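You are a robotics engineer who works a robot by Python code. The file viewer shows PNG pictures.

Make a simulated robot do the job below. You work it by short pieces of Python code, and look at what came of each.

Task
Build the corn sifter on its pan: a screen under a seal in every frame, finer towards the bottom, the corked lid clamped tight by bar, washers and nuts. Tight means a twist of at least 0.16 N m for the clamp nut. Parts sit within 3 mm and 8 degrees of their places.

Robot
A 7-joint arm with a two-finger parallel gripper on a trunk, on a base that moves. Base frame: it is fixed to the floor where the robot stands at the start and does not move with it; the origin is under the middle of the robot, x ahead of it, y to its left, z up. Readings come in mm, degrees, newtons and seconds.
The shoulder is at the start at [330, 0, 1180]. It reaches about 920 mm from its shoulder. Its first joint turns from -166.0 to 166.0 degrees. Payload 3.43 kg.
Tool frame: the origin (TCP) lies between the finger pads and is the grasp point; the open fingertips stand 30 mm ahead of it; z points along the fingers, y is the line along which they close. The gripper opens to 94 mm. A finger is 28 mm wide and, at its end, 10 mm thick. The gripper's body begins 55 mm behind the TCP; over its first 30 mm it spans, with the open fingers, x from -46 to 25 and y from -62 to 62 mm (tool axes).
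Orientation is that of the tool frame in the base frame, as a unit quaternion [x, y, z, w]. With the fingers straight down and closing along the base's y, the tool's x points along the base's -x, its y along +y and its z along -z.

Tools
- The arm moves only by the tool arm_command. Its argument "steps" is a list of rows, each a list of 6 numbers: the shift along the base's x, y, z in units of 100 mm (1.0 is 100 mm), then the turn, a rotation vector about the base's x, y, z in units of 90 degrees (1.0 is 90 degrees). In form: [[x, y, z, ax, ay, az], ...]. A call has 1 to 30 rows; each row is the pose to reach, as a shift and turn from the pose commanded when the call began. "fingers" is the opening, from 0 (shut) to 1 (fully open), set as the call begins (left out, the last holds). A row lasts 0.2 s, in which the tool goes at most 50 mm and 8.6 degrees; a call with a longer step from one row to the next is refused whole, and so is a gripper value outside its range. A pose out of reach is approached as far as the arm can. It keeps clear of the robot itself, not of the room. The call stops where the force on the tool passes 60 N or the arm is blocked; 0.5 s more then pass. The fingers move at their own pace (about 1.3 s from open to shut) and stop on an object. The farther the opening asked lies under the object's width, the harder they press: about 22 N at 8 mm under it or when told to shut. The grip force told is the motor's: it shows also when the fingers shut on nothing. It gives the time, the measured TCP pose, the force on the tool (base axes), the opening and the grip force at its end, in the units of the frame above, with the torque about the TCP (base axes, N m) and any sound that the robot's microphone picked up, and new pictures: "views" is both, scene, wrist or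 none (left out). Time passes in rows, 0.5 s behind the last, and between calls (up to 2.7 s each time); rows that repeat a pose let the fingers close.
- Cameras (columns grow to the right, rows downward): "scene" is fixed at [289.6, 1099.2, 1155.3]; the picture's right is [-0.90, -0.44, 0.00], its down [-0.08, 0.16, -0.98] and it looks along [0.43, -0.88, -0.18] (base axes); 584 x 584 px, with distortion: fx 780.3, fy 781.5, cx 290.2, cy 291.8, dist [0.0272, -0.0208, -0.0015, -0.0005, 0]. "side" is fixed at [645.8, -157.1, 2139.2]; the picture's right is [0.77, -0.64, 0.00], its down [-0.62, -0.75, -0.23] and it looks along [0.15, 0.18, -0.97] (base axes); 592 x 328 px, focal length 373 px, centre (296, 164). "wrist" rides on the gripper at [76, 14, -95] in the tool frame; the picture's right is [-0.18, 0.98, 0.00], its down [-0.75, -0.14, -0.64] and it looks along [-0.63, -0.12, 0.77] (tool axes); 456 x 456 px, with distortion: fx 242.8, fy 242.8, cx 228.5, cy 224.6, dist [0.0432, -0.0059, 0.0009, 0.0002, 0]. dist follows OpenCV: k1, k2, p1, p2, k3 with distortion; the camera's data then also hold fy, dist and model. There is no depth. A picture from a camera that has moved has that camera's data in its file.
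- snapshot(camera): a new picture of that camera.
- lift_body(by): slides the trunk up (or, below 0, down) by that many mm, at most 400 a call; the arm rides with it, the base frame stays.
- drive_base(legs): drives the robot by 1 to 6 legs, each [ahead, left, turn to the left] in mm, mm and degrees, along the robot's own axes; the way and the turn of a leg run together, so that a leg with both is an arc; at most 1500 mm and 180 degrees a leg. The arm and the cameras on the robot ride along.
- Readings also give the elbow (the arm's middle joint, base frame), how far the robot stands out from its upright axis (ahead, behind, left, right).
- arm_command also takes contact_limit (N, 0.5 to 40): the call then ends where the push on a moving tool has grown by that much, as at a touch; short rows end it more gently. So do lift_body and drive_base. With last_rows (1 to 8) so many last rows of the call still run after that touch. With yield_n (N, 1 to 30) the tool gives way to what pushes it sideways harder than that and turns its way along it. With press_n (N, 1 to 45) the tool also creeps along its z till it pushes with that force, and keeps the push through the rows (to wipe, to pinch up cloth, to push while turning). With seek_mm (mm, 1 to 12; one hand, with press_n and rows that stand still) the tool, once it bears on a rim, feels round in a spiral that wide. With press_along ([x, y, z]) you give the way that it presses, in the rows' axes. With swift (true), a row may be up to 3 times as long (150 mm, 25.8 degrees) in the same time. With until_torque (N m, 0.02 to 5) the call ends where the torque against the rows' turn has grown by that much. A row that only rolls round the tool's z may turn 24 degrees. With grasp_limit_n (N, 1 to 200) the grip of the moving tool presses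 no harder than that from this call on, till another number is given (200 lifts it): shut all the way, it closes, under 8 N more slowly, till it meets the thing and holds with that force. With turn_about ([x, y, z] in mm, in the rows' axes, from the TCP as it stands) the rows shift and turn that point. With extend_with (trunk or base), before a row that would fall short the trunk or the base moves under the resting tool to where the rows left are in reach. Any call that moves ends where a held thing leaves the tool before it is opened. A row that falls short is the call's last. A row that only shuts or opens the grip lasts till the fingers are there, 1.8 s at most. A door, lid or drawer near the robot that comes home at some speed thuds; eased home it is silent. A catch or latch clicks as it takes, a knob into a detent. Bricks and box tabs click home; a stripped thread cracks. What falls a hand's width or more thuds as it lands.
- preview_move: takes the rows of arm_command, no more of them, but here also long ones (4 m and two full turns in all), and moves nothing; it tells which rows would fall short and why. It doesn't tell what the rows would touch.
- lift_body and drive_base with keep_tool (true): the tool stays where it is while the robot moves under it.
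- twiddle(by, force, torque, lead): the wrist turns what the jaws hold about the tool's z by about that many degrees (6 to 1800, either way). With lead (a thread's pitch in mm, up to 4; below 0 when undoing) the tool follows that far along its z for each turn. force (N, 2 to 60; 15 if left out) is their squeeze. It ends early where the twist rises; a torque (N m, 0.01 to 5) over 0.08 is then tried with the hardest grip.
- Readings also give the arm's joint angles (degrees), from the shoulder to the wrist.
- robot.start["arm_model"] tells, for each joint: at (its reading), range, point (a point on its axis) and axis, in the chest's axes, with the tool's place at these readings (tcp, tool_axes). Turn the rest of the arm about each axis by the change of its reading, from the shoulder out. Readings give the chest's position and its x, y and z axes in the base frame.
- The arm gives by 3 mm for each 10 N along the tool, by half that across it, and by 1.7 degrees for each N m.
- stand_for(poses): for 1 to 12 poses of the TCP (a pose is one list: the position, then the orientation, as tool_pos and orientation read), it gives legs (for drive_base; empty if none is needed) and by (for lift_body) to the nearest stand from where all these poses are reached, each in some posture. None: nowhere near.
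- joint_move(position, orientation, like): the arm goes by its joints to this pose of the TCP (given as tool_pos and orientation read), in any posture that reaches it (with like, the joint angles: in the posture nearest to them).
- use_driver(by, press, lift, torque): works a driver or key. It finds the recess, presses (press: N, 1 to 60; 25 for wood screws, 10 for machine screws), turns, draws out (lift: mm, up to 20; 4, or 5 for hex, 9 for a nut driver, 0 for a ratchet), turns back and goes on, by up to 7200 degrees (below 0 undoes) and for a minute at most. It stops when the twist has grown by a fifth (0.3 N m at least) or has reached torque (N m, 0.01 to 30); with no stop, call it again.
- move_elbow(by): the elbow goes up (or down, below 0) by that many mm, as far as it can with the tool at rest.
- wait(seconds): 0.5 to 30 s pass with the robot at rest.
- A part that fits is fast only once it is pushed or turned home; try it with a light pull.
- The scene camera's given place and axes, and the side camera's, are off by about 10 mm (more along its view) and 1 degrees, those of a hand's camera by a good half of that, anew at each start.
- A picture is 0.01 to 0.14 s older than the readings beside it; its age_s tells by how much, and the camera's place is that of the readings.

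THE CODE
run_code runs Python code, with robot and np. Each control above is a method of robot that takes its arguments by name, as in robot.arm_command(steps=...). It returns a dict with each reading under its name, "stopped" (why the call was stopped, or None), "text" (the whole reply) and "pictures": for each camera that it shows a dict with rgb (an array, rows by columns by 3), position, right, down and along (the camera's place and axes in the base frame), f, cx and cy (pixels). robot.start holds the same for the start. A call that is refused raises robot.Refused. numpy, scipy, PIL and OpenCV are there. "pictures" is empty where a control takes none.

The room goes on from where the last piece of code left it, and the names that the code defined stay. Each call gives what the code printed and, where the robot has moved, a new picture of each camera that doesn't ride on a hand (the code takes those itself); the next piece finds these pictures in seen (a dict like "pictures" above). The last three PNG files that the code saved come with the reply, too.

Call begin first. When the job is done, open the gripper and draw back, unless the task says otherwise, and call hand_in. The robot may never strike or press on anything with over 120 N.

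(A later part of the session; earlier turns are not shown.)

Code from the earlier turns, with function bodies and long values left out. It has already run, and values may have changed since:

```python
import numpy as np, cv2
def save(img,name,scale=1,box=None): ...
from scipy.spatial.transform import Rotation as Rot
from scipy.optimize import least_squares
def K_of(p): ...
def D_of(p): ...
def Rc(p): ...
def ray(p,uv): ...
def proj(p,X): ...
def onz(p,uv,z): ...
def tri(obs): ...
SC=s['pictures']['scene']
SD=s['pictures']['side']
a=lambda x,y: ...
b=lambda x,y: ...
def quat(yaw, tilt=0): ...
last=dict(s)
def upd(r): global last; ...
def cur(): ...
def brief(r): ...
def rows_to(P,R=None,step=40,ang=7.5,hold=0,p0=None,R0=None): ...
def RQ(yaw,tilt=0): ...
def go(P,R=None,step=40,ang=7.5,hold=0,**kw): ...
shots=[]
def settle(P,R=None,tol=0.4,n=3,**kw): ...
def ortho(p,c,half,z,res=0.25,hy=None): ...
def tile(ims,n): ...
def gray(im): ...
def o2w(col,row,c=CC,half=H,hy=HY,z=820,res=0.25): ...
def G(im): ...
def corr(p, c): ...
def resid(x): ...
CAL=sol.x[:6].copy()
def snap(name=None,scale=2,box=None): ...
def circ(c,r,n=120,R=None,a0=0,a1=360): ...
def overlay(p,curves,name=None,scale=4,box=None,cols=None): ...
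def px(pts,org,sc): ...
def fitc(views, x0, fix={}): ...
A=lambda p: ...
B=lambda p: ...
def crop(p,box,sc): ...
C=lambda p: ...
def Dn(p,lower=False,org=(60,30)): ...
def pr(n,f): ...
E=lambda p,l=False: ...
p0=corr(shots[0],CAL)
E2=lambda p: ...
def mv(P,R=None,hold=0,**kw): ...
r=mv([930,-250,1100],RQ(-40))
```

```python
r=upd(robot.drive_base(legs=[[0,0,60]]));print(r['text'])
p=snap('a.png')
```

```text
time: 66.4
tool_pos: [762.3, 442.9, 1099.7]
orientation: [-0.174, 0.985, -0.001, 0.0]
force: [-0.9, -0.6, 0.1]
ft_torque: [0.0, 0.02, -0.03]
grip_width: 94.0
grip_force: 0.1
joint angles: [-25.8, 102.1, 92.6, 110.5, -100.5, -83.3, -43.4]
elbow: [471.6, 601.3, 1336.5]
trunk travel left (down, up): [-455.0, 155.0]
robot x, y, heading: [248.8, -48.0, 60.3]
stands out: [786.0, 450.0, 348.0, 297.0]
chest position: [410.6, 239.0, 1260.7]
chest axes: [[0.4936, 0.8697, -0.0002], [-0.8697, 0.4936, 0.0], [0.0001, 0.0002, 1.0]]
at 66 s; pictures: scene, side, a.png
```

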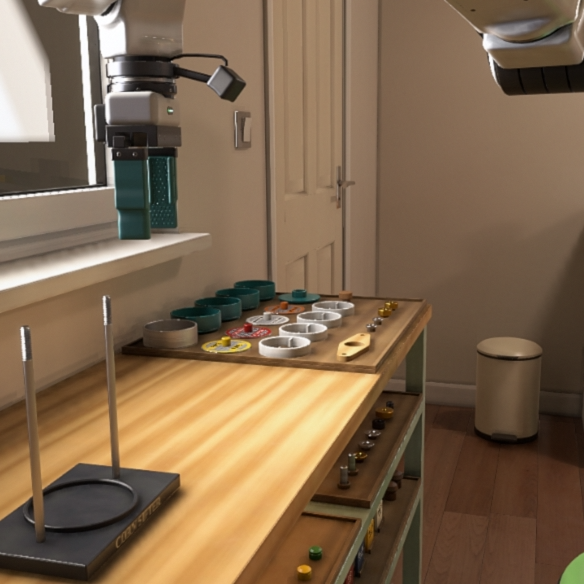

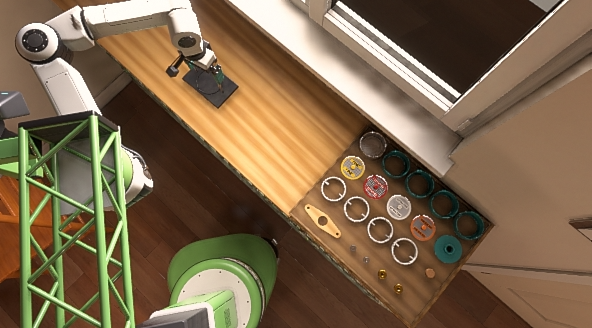

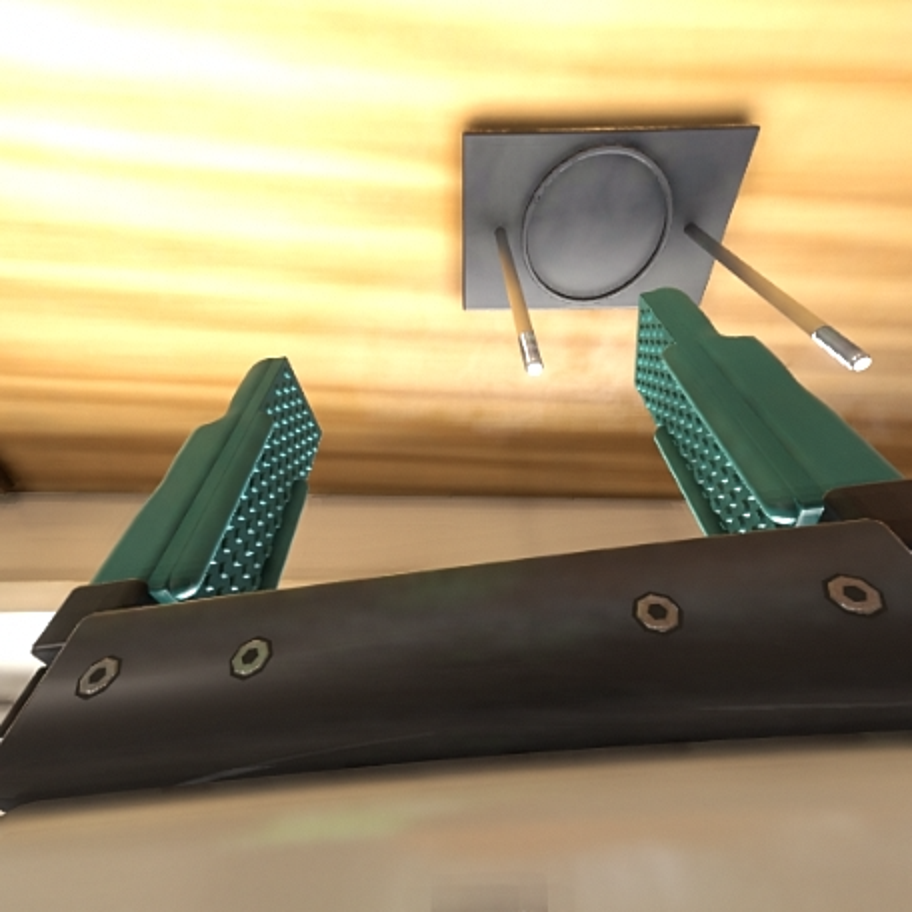

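```python
st=[]
r=mv([785,540,1065],RQ(9),hold=3);brief(r);st.append(snap())
r=mv([790,540,1065],RQ(-80),hold=3);brief(r);st.append(snap())
r=mv([790,540,1065],RQ(-35),hold=3);brief(r);st.append(snap())
r=mv([700,525,1065],RQ(9),hold=3);brief(r);st.append(snap())
r=mv([705,525,900],RQ(9),hold=3);brief(r);st.append(snap())
save(crop(st[0],(40,0,420,290),3.5),'a.png');save(crop(st[1],(40,0,420,290),3.5),'b.png');save(crop(st[4],(40,0,420,290),3.5),'c.png')
```

```text
pos [782.4, 540.7, 1064.5] q [-0.078, 0.997, 0.0, 0.001] F [0.1, -0.2, 0.2] T [-0.02, 0.0, -0.01] w 94.0 0.0 stop None J [-27.8, 97.3, 95.6, 95.6, -96.6, -83.7, -15.8] elb [459.2, 605.0, 1302.9] {}
pos [791.1, 538.8, 1065.3] q [0.642, 0.766, 0.001, 0.002] F [-0.5, 0.3, -0.3] T [0.0, 0.0, 0.02] w 94.0 0.0 stop None J [-26.6, 93.9, 93.2, 94.3, -93.7, -86.3, 72.8] elb [466.4, 606.9, 1288.3] {}
pos [791.9, 541.2, 1065.2] q [0.301, 0.954, 0.0, -0.003] F [0.8, -0.7, 0.9] T [0.05, -0.02, 0.0] w 94.0 0.0 stop None J [-26.5, 95.3, 94.2, 94.1, -95.1, -85.7, 28.3] elb [466.2, 607.1, 1293.4] {}
pos [700.2, 522.5, 1065.3] q [-0.079, 0.997, -0.002, 0.0] F [-1.1, -0.9, -0.5] T [0.01, 0.04, 0.02] w 94.0 0.0 stop None J [-39.8, 95.7, 94.7, 110.9, -93.9, -83.5, -19.3] elb [383.5, 609.3, 1305.8] {}
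pos [706.0, 525.4, 901.7] q [-0.079, 0.997, 0.0, 0.003] F [0.2, -1.0, 0.1] T [-0.02, -0.03, -0.03] w 94.0 0.0 stop None J [-37.0, 82.6, 108.9, 104.1, -77.8, -73.4, -18.7] elb [396.5, 608.6, 1205.7] {}
at 77 s; pictures: scene, side, a.png, b.png, c.png
```

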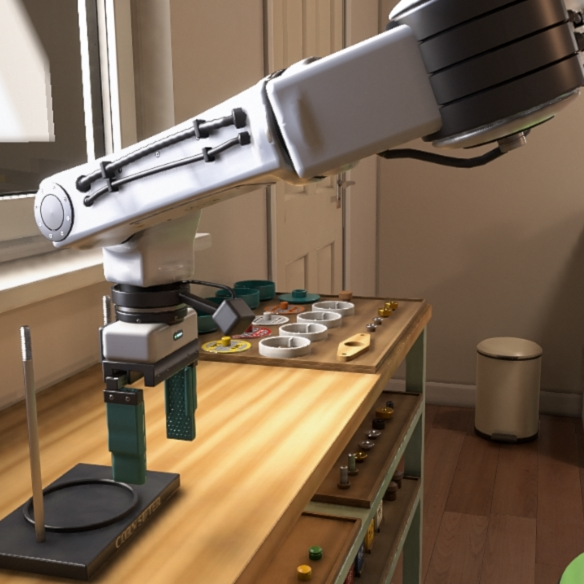

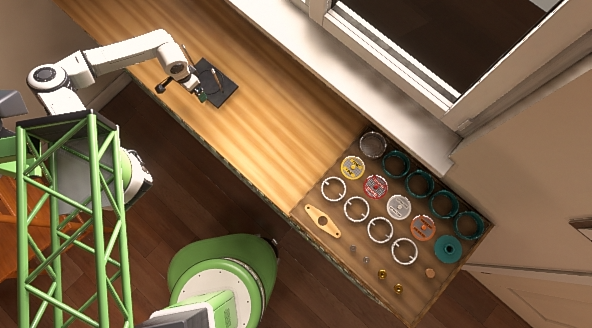

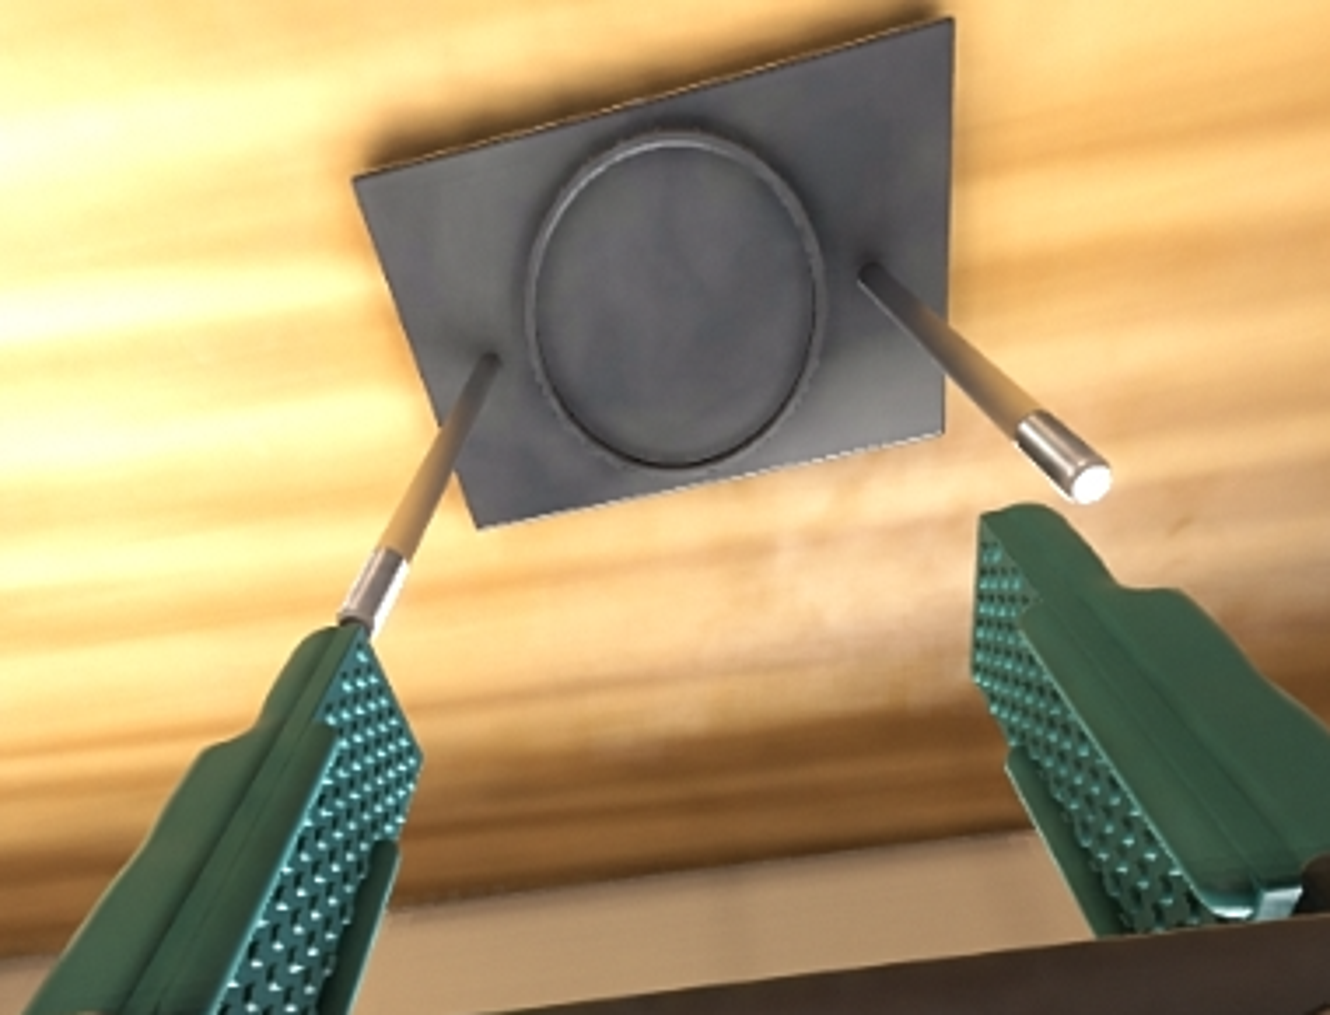

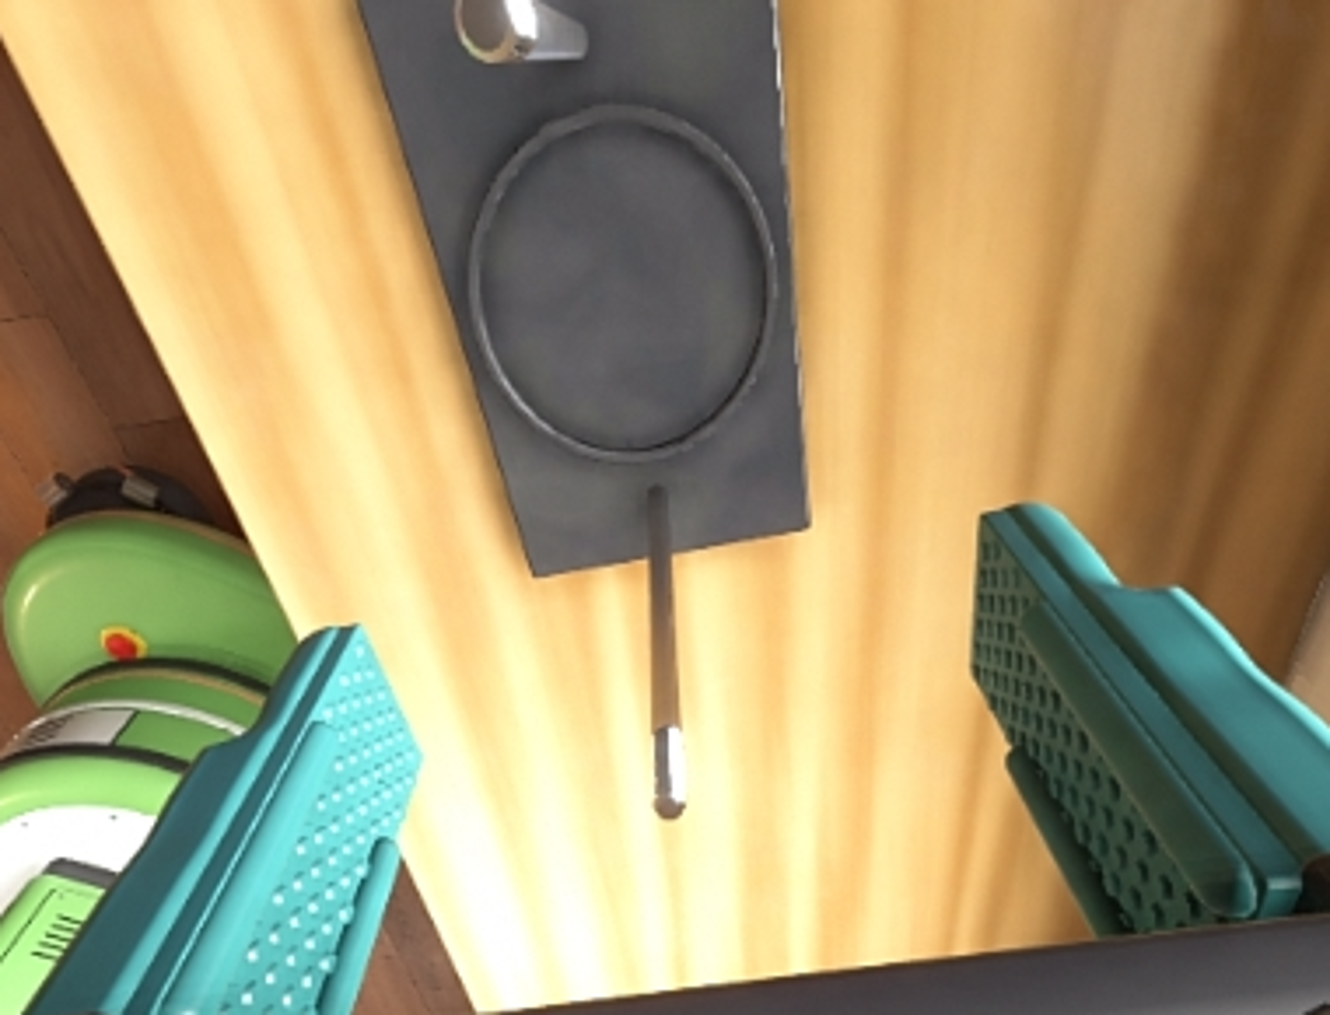

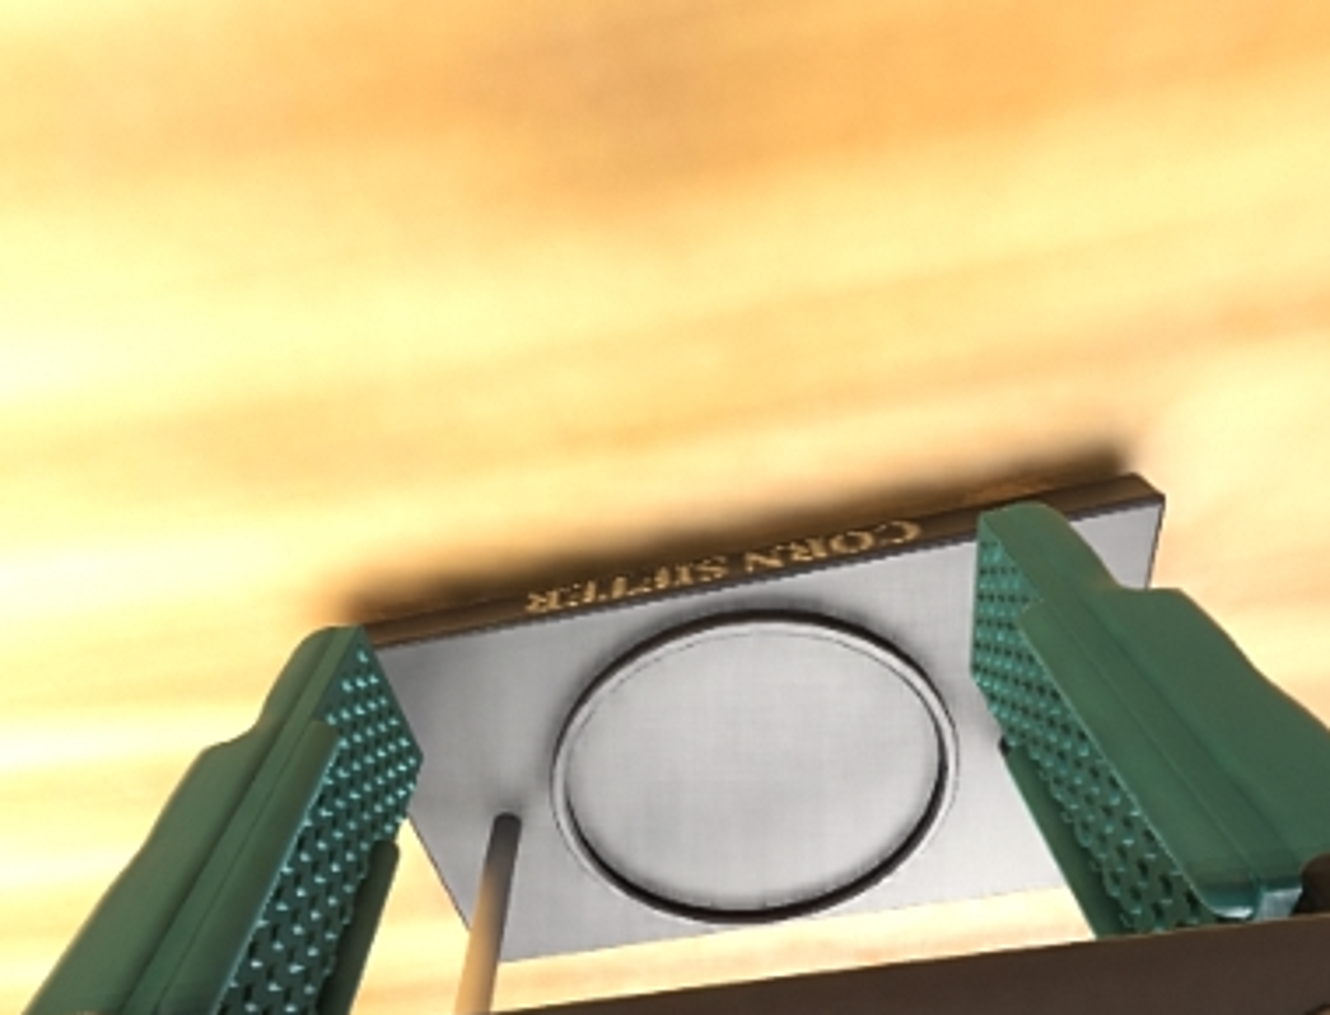

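```python
Fp=lambda p:px(p,(40,0),3.5)
def T3(*o):
    X,e=tri([(st[i],Fp(uv)) for i,uv in o]);print(X.round(1),e);return X
c1=T3((0,(354,180)),(1,(534,577)))
c2=T3((0,(954,18)),(4,(1165,498)))
c3=T3((0,(478,529)),(1,(809,528)))
rL=T3((0,(1091,484)),(1,(493,22)))
pr('ring',fitc([(st[0],Fp([(672,147),(537,300),(672,466),(816,300),(570,195),(775,432),(575,420),(780,192)])),(st[1],Fp([(620,125),(483,280),(630,448),(764,280),(525,165),(735,398),(520,395),(725,165)])),(st[4],Fp([(770,632),(568,775),(740,912),(940,750),(630,872),(880,862),(640,668),(880,662)]))],[785,540,818,49]))
save(crop(st[2],(40,0,420,290),3.5),'a.png');save(crop(st[3],(40,0,420,290),3.5),'b.png')
```

```text
[738.  445.3 816.1] [array([-0.3,  0.4]), array([-0.2, -0.2])]
[704.9 630.4 819.9] [array([-0.4,  0.4]), array([ 0.7, -0.3])]
[855.2 465.  814.3] [array([-0.3,  0.3]), array([-0.2, -0.3])]
[ 769.2  615.1 1010.5] [array([-1.8,  1.2]), array([-1.9, -2.5])]
ring [780.9 548.6 820.3  48.8] 1.01
at 77 s; pictures: a.png, b.png
```

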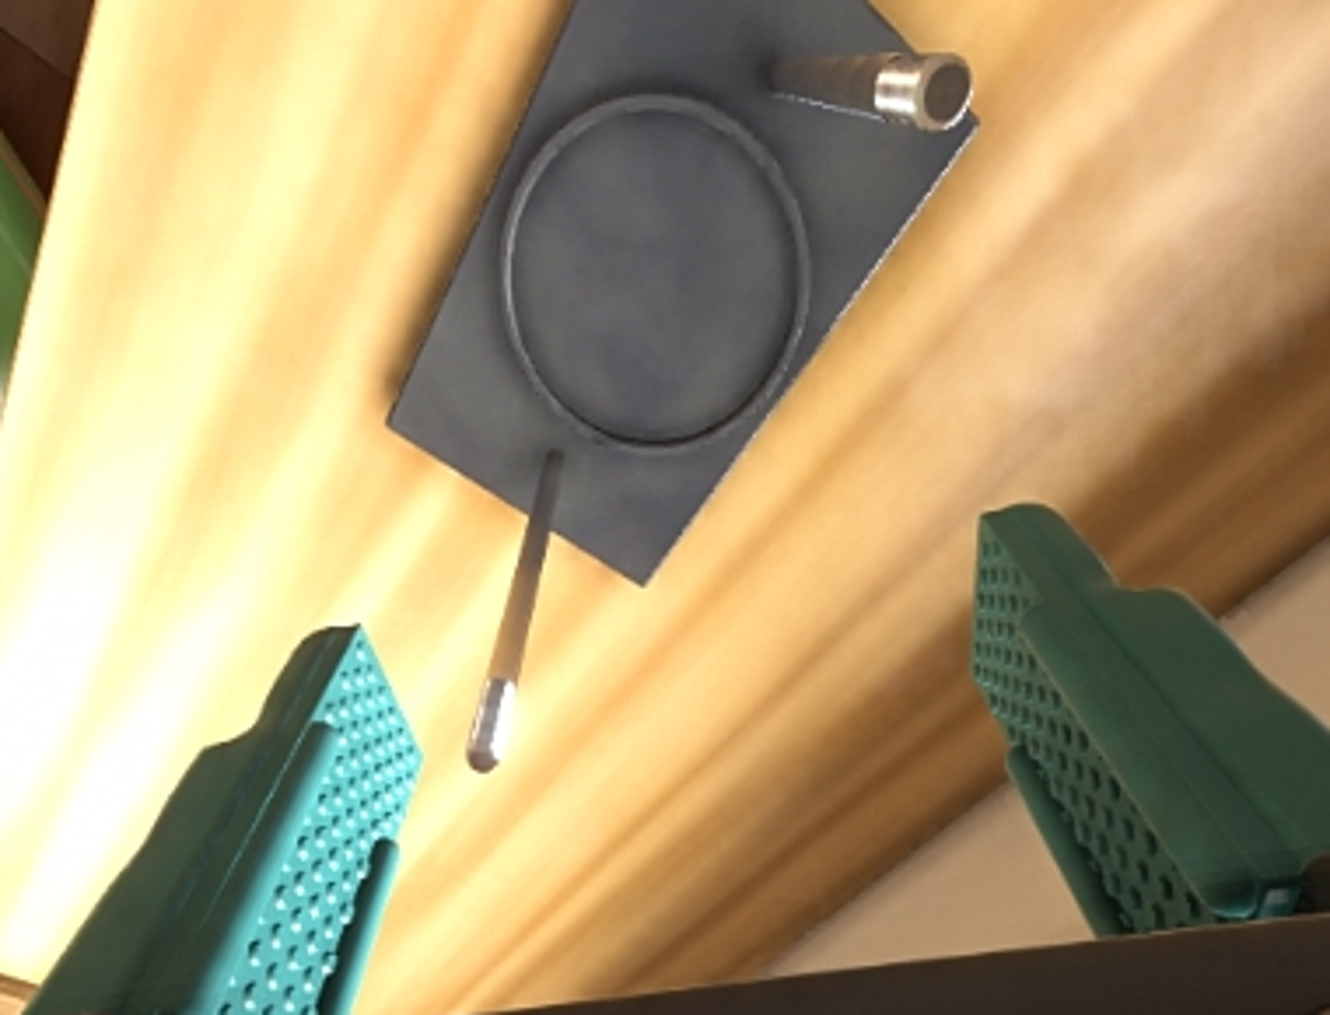

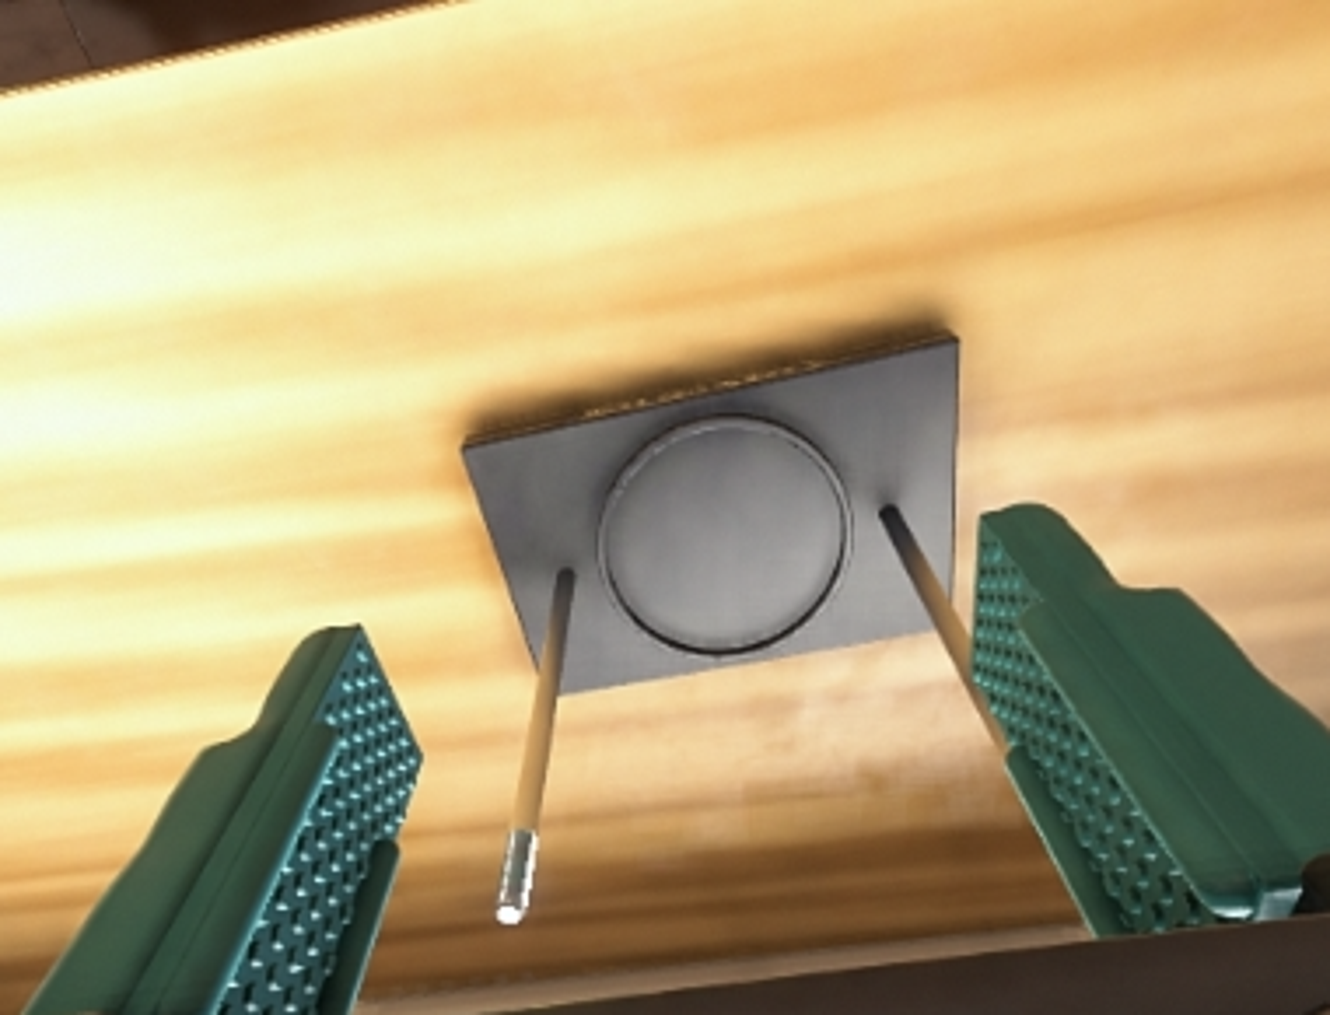

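```python
c1=T3((0,(354,180)),(1,(534,577)),(2,(387,424)),(3,(462,449)))
c2=T3((0,(954,18)),(4,(1165,498)),(3,(959,340)))
c3=T3((0,(478,529)),(1,(809,528)),(2,(644,586)))
c4=T3((0,(945,433)),(2,(979,121)))
rL=T3((0,(1091,484)),(1,(488,20)),(2,(946,93)))
rR=T3((1,(669,808)),(2,(482,761)),(3,(509,915)))
print('thread start');T3((0,(1037,425)),(2,(895,90)));T3((0,(392,557)),(1,(668,731)),(2,(498,681)),(3,(524,832)))
rings={0:[(672,147),(537,300),(672,466),(816,300),(570,195),(775,432),(575,420),(780,192)],1:[(620,125),(483,280),(630,448),(764,280),(525,165),(735,398),(520,395),(725,165)],4:[(770,632),(568,775),(740,912),(940,750),(630,872),(880,862),(640,668),(880,662)],
2:[(655,110),(514,265),(660,440),(797,270)],3:[(728,428),(608,535),(722,650),(843,530)]}
for i,v in rings.items(): pr(i,fitc([(st[i],Fp(v))],[785,540,818,49],{2:818}))
print((c1+c4)/2,(c2+c3)/2,(rL+rR)/2,np.linalg.norm(rL-rR),np.degrees(np.arctan2(-(rL-rR)[0],(rL-rR)[1])))
# camera in tool frame after correction
q=st[-1];print(q['R'].inv().apply(q['position']-q['tcp']))
```

```text
[737.4 445.2 817.4] [array([-0.8, -0.3]), array([-0.7,  0.2]), array([1.4, 0.5]), array([ 0.1, -0.2])]
[704.7 629.9 820.4] [array([-0.8,  0.2]), array([ 0.2, -0.3]), array([0.6, 0.1])]
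[854.5 464.5 814. ] [array([-0.7, -0.2]), array([-0.8, -0. ]), array([1.1, 0.3])]
[815.8 647.6 832.7] [array([ 0.2, -0.3]), array([0. , 0.5])]
[ 768.3  614.7 1010.6] [array([-2. , -0.2]), array([-2.4, -0.5]), array([2.9, 0.3])]
[ 791.7  479.9 1010. ] [array([-1. ,  0.6]), array([1.7, 0. ]), array([-0.5, -0.2])]
thread start
[765.  612.3 990.7] [array([-0.5,  0.7]), array([-0.1, -1.1])]
[791.4 480.5 979.4] [array([-1.4, -0.5]), array([-1.7, -0.1]), array([2.5, 0.7]), array([-0.1, -0. ])]
0 [780.5 549.3 818.   49.8] 0.89
1 [781.3 547.7 818.   49.4] 0.71
4 [782.9 548.6 818.   48.9] 0.77
2 [778.6 547.3 818.   48.9] 0.12
3 [780.8 547.9 818.   48.9] 0.32
[776.58000663 546.40127875 825.06586977] [779.60769536 547.1889161  817.19264464] [ 779.99417306  547.31905366 1010.31589981] 136.76693255434333 9.833453470734403
[ 71.33890757  11.91232164 -92.85232856]
at 77 s; pictures: none, as the robot has not moved
```

```python
ST=np.array([780.3,547.6]);STA=9.8
mv([705,525,1000],RQ(9));mv([720,480,1100],RQ(9))
def turn_to(h):
    ch=np.array(last['chest axes']);hd=np.degrees(np.arctan2(ch[0][1],ch[0][0]))
    r=upd(robot.drive_base(legs=[[0,0,h-hd]]))
    if r['stopped']: print('DRIVE STOP',r['stopped']);raise Exception('drive')
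    return r
r=turn_to(0);brief(r);print(r['chest position'],r['robot x, y, heading'])
r=mv([950,-100,1000],RQ(7.7,-10),hold=3);brief(r);v1=snap('a.png')
r=mv([990,-150,900],RQ(7.7,0),hold=3);brief(r);v2=snap()
r=mv([970,-120,960],RQ(-82.3,0),hold=3);brief(r);v3=snap('b.png')
r=mv([1000,-40,900],RQ(-82.3,0),hold=3);brief(r);v4=snap('c.png')
```

```text
pos [946.1, -177.3, 1101.5] q [0.421, 0.907, -0.001, 0.0] F [0.7, 0.4, 0.2] T [-0.01, 0.0, -0.04] w 94.0 0.0 stop None J [-34.7, 96.9, 89.9, 112.9, -96.5, -87.4, -26.6] elb [899.3, 150.9, 1319.5] {}
[578.7, -38.4, 1272.4] [251.5, -50.0, 1.7]
pos [951.7, -100.6, 999.9] q [-0.067, 0.994, 0.003, 0.087] F [0.5, -0.4, -0.3] T [-0.01, 0.02, 0.05] w 94.0 0.2 stop None J [-47.1, 86.8, 97.2, 122.0, -73.5, -84.0, -82.4] elb [848.4, 213.9, 1242.3] {}
pos [990.0, -148.3, 901.2] q [-0.068, 0.998, 0.003, 0.0] F [-0.8, 0.3, -0.5] T [-0.01, -0.01, -0.03] w 94.0 0.1 stop None J [-36.7, 76.2, 103.1, 100.7, -73.8, -80.5, -73.2] elb [880.5, 156.5, 1173.2] {}
pos [969.7, -121.9, 958.2] q [0.66, 0.751, 0.0, 0.0] F [0.8, 0.4, 0.6] T [0.01, 0.02, -0.01] w 94.0 0.1 stop None J [-40.8, 87.3, 104.9, 109.1, -82.5, -76.9, 14.7] elb [875.7, 182.3, 1244.0] {}
pos [1000.4, -39.9, 900.8] q [0.657, 0.754, 0.0, 0.001] F [-0.2, -0.9, -0.5] T [0.0, -0.01, 0.02] w 94.0 0.0 stop None J [-49.4, 84.1, 110.1, 101.6, -79.7, -71.7, 28.9] elb [835.3, 224.9, 1216.6] {}
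at 91 s; pictures: scene, side, a.png, b.png, c.png
```

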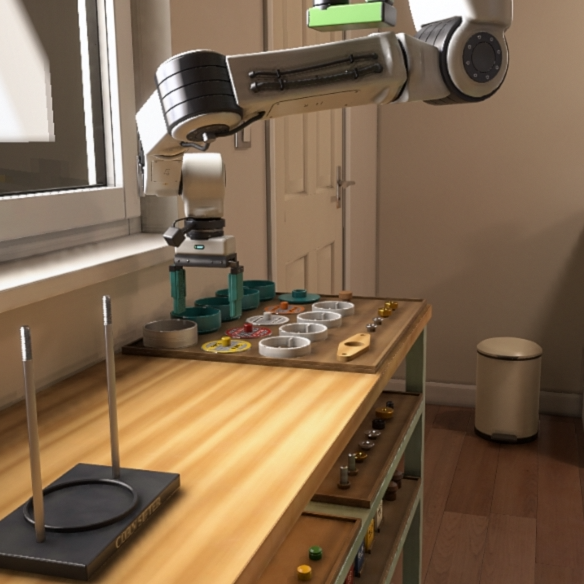

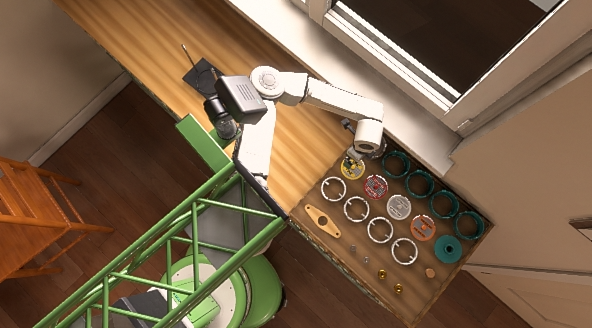

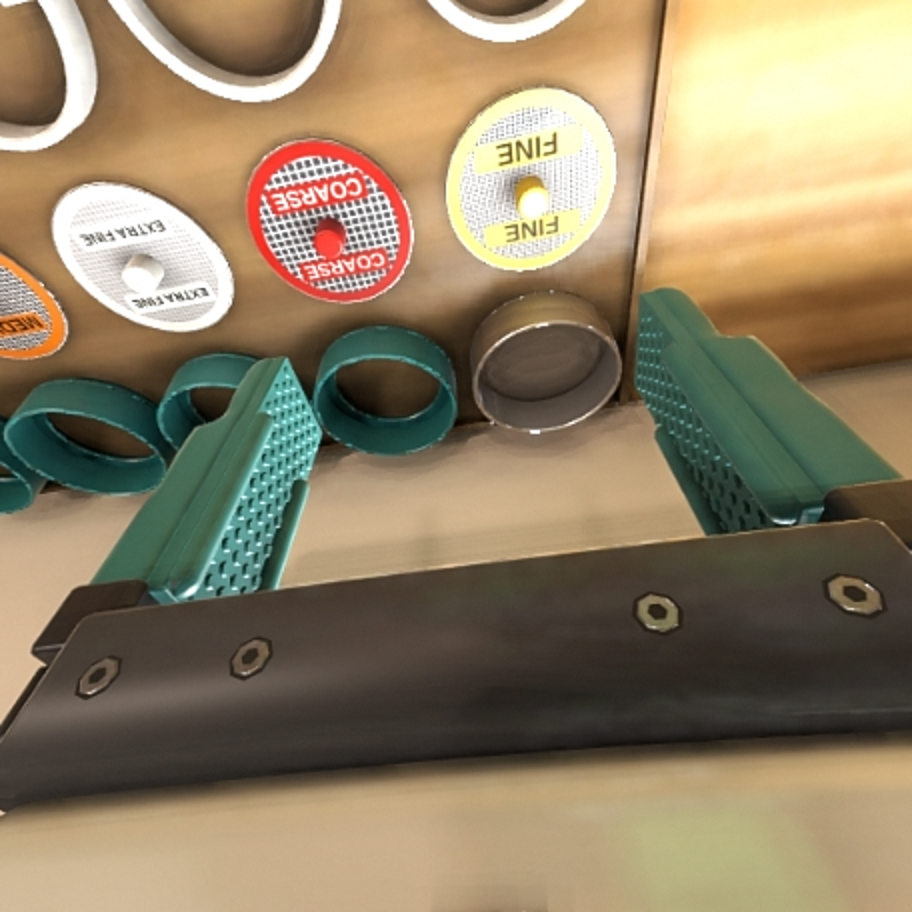

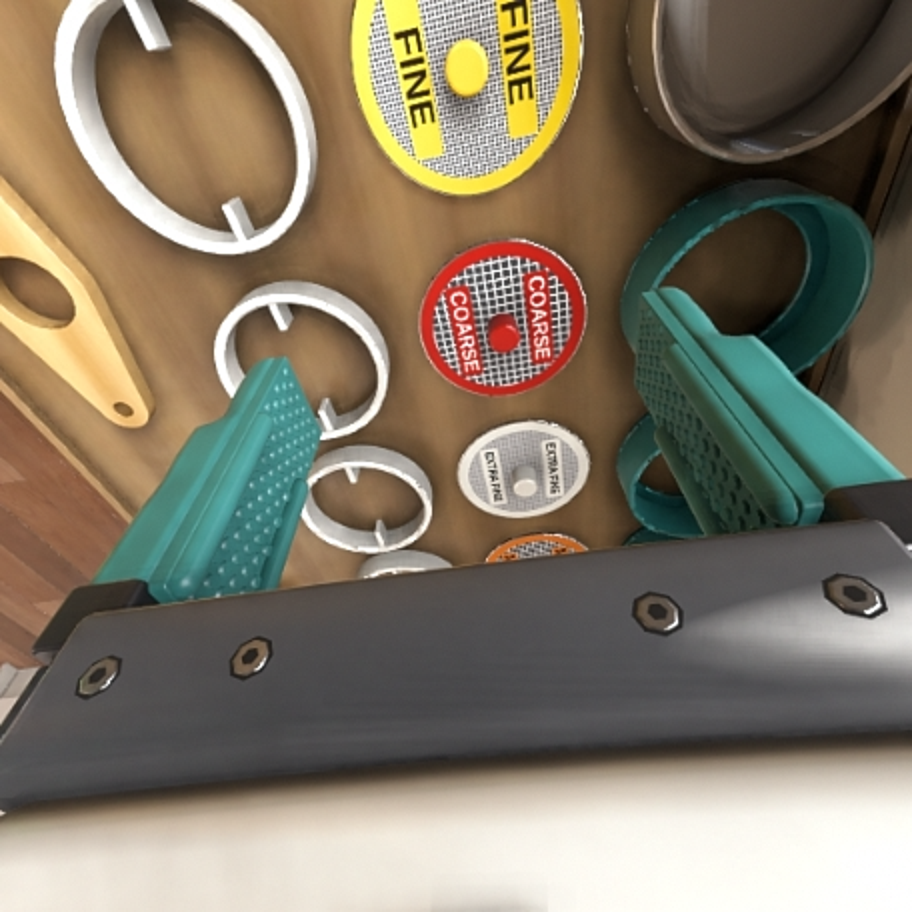

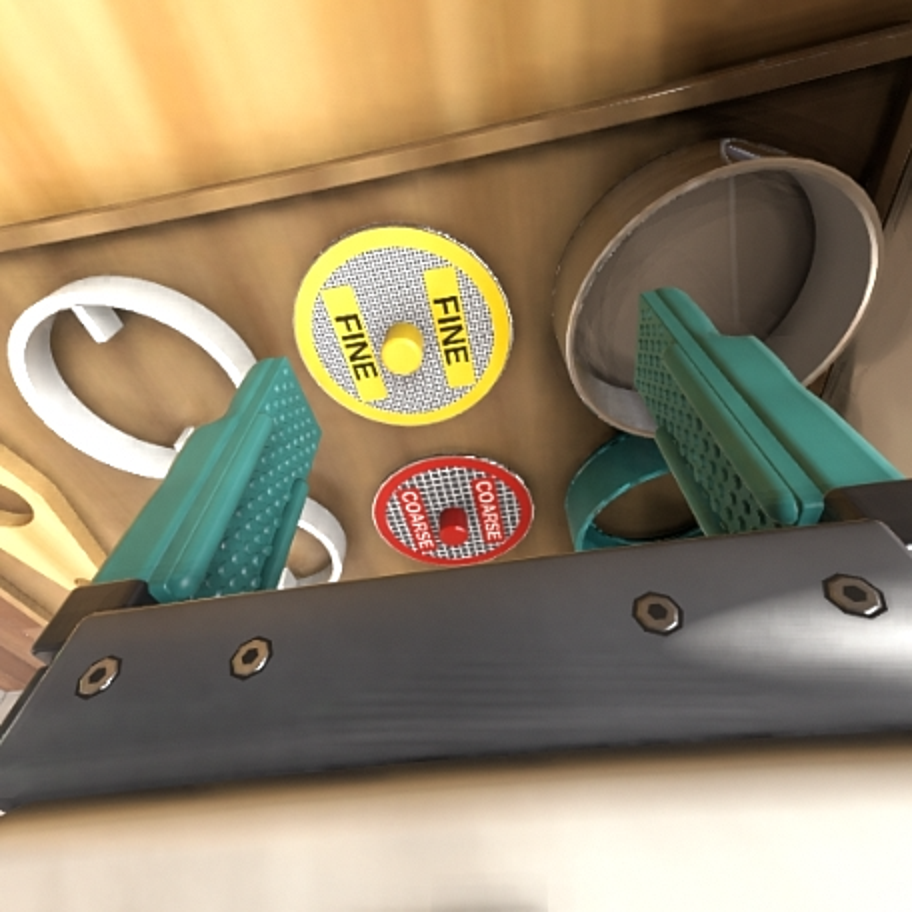

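```python
W2=lambda p:px(p,(0,0),2)
pan=fitc([(v4,W2([(567,340),(590,412),(640,435),(872,300),(884,240),(860,185),(790,157),(700,176),(620,235),(580,290)])),(v1,W2([(473,385),(500,422),(540,432),(600,408),(622,365),(590,330),(545,323),(495,343)]))],[1080,-50,842,48]);pr('pan',pan)
kn={}
for k,u in dict(yel=[(v1,(533,205)),(v3,(467,67)),(v4,(401,355))],red=[(v1,(329,243)),(v3,(503,337)),(v4,(453,532))],wh=[(v1,(141,278)),(v3,(524,487))]).items():
    X,e=tri([(p,W2(uv)) for p,uv in u]);print(k,X.round(1),e);kn[k]=X
a=lambda x,y:px((x,y),(110,260),3.5)
b=lambda x,y:px((x,y),(280,110),4.5)
sb=lambda x,y:px((x,y),(0,280),3)
sa=lambda x,y:px((x,y),(160,30),8)
P3=[kn['yel'],kn['red'],kn['wh'],[1036.4,-487.7,830],[928.4,-502.6,833],[802.2,-402.3,825],[766,-133.7,819],[768.6,614.6,1010.3],[791.8,480.5,1010.3],[737.4,445.2,817],[704.7,630,817],[854.5,464.5,817]]
us=[a(405,272),a(483,224),a(550,186),a(662,107),a(825,112),a(962,170),a(855,292),sb(73,140),sb(318,48),sb(539,581),sb(260,855),sb(238,549)]
ud=[b(330,256),b(431,346),b(539,437),b(762,626),b(677,733),b(460,739),b(190,498),sa(180,121),sa(418,312),sa(465,622),sa(180,385),sa(627,451)]
def calcam(p,uv):
    f=lambda c:np.r_[(proj(corr(p,c),P3)-np.array(uv)).ravel(),c[:3]*0.3,c[3:]*0.03]
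    s_=least_squares(f,np.zeros(6),loss='soft_l1');print(s_.x.round(2),s_.fun[:-6].reshape(-1,2).round(1).tolist());return s_.x
CS=calcam(SC,us);CD=calcam(SD,ud)
SCc=corr(SC,CS);SDc=corr(SD,CD)
print('sill top',tri([(SCc,(210,235)),(SDc,b(728,305)),(corr(shots[1],CAL),W2((492,510)))]))
print('sill bottom',tri([(SCc,(210,247)),(corr(shots[1],CAL),W2((488,479)))]))
print(onz(SDc,(226,0),978))
```

```text
pan [1084.1  -44.4  841.5   47.8] 0.83
yel [976.6 -58.4 825.8] [array([-0.2,  0.1]), array([ 0.2, -0.3]), array([-0.2, -0. ])]
red [ 990.9 -165.8  823.1] [array([-0.4,  0.2]), array([ 0.4, -0.5]), array([-0.5,  0.1])]
wh [1003.9 -270.3  826.4] [array([-0.4,  0.5]), array([-0.3, -0.5])]
[ 0.5  -0.28 -0.83  3.51 -2.37  8.62] [[0.1, -0.1], [0.3, 1.5], [0.5, -0.7], [-0.1, 0.5], [-0.1, -0.1], [-0.1, -0.2], [-0.8, -0.3], [0.1, -0.3], [0.0, 0.0], [-0.4, 0.2], [0.0, 0.4], [0.3, -0.3]]
[  0.53   0.38  -0.23  -6.28  -0.61 -12.  ] [[-0.1, 0.0], [0.3, 0.0], [-0.9, -0.3], [0.1, -0.1], [-0.1, 0.5], [0.1, 0.2], [0.5, -0.2], [0.3, 0.1], [-0.2, -0.1], [-0.4, 0.0], [-0.2, 0.4], [0.5, -0.6]]
sill top (array([1134.91123534, -276.99083796,  976.83246605]), [array([ 0.8, -0.4]), array([ 0.8, -0.9]), array([ 0.2, -2.4])])
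sill bottom (array([1138.45924514, -278.08487265,  950.97552555]), [array([0., 0.]), array([0., 0.])])
[997.1045357  679.14301752 978.        ]
at 91 s; pictures: none, as the robot has not moved
```

```python
# nominal camera in the tool frame from accumulated shots
Ms=[];Ts=[]
for p in shots:
    Ms.append(Rot.from_matrix(Rc(p)@p['R'].as_matrix()));Ts.append(p['R'].inv().apply(p['position']-p['tcp']))
Mn=Rot.concatenate(Ms).mean().as_matrix();Tn=np.median(Ts,axis=0);print(Mn.round(4),Tn.round(2),np.std(Ts,axis=0).round(2))
TC=corr(dict(shots[-1],position=Tn,right=Mn[0],down=Mn[1],along=Mn[2]),CAL)
print(proj(TC,[[14,-47,30],[14,47,30],[-14,-47,30],[-14,47,30]])*2+.5)
for uv in [(287.5,357),(640,293),(322,432),(635,385)]:
    d=ray(TC,W2(uv));y=-47 if uv[0]<400 else 47
    print(TC['position']+d*(y-TC['position'][1])/d[1], TC['position']+d*(30-TC['position'][2])/d[2])
def gmask(w,pad=2):
    m=np.zeros((456,456),np.uint8)
    for sg in(-1,1):
        for (z0,z1,t,hx) in [(5,30,10,14),(-56,9,17,16)]:
            P=[[x,sg*(w/2+y),z] for x in(-hx,hx) for y in(0,t) for z in(z0,z1)]
            cv2.fillConvexPoly(m,cv2.convexHull(np.round(proj(TC,P)).astype(np.int32)),1)
    cv2.fillConvexPoly(m,np.array([[0,308],[456,256],[456,456],[0,456]],np.int32),1)
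    return cv2.dilate(m,np.ones((2*pad+1,2*pad+1),np.uint8))
im=v4['rgb'].copy();im[gmask(94,0)>0]//=2;save(im,'a.png',2)
```

```text
[[-1.838e-01  9.830e-01 -2.000e-04]
 [-7.535e-01 -1.410e-01 -6.421e-01]
 [-6.312e-01 -1.179e-01  7.666e-01]] [ 76.37  14.67 -94.91] [0.8  1.01 0.82]
[[287.98488731 352.08904841]
 [632.81752548 290.28673016]
 [323.99380036 430.40167918]
 [628.08881571 382.09076797]]
[ 13.33313204 -47.          28.40911986] [ 12.5802442 -47.7509434  30.       ]
[15.67243642 47.         24.1240167 ] [12.90726245 48.84907881 30.        ]
[-13.2547758  -47.          28.22394469] [-14.48680312 -47.83963451  30.        ]
[-10.90337568  47.          23.55932549] [-15.42014773  49.03661504  30.        ]
at 91 s; pictures: a.png
```

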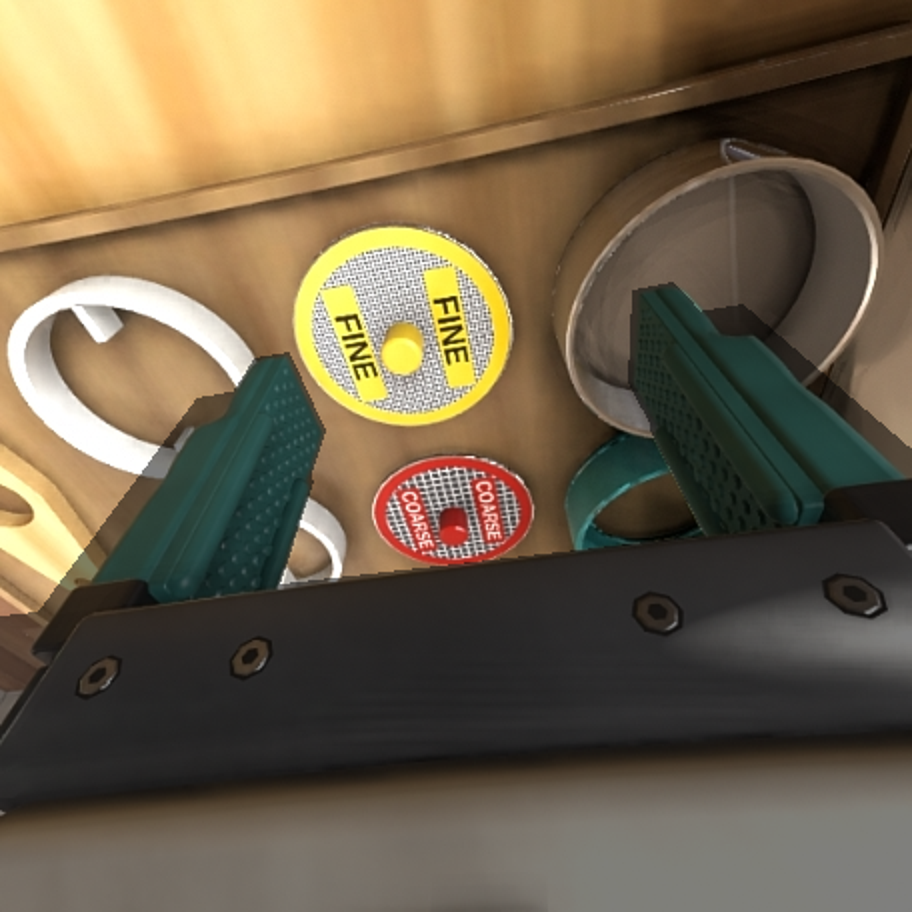

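```python
print((np.array(Ts)-Tn).round(1).tolist())
tgt=np.array([1000,-45,900.]);R=RQ(-82.3)
for i in range(5):
    r=go(tgt,R,hold=2);p0,R0=cur()
    p=snap()
    print((p0-tgt).round(2),(R0*R.inv()).as_rotvec(degrees=True).round(2),(shots[-1]['position']-R0.apply(Tn)-tgt).round(2), r['joint angles'],r['chest position'])
```

```text
[[-1.6, 0.4, -0.5], [-1.1, -1.1, 0.1], [-1.2, -1.3, -0.4], [-0.7, 0.5, 0.4], [-1.9, 0.6, 0.2], [-0.5, 0.6, -0.6], [-0.8, -1.4, 0.1], [-0.8, -0.3, -0.7], [-0.1, 0.0, -0.9], [0.8, 2.4, 1.7], [1.1, -0.1, -0.4], [0.4, -1.0, -0.8], [0.2, 0.3, -2.6], [0.3, -0.4, 0.5], [-1.0, -0.3, -0.9], [-0.0, -1.0, -0.2], [-0.7, -0.0, -0.2], [1.1, -0.2, 1.2], [0.1, 1.6, 0.2], [-0.7, -1.9, -0.3], [0.6, -0.6, 0.5], [-0.5, -0.8, 0.1], [1.2, 0.6, -1.1], [0.3, -0.4, 0.4], [-0.8, -0.4, 0.2], [0.0, 0.3, 0.5], [-0.9, 0.3, 0.7], [-0.7, 1.6, 0.8], [0.1, -0.4, 0.6], [-0.6, 0.6, -1.2], [0.1, 0.8, -0.7], [1.4, -3.1, -0.9], [0.5, 0.5, 0.7], [0.6, 1.7, -0.1], [-0.7, -0.4, 0.7], [0.4, 0.0, 1.7], [0.4, 0.4, -0.7], [0.6, 0.3, -0.3]]
[-1.3  1.3  0.4] [-0.08 -0.09  0.17] [-0.13  0.41  0.49] [-48.8, 83.9, 110.0, 101.7, -79.5, -71.9, 28.1] [577.6, -39.1, 1265.6]
[-0.3  0.3 -0.7] [ 0.09 -0.08  0.17] [ 0.15 -2.52 -0.03] [-48.5, 83.8, 109.9, 101.4, -79.5, -71.9, 28.0] [577.7, -39.1, 1265.6]
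[ 0.2  0.3 -0.7] [ 0.    0.   -0.32] [ 0.17 -1.22  0.59] [-48.2, 84.3, 110.7, 101.2, -79.9, -71.1, 28.5] [577.3, -38.2, 1268.0]
[ 0.  -1.4 -0.1] [-0.09  0.08 -0.32] [ 0.14 -1.87  1.01] [-48.2, 84.4, 110.6, 101.4, -79.9, -71.2, 28.3] [577.3, -38.2, 1268.0]
[ 0.6 -1.2  1.9] [0.   0.   0.17] [ 0.12 -1.06  0.69] [-48.4, 84.4, 110.5, 101.3, -80.0, -71.2, 28.1] [577.3, -38.3, 1268.0]
at 94 s; pictures: scene, side
```

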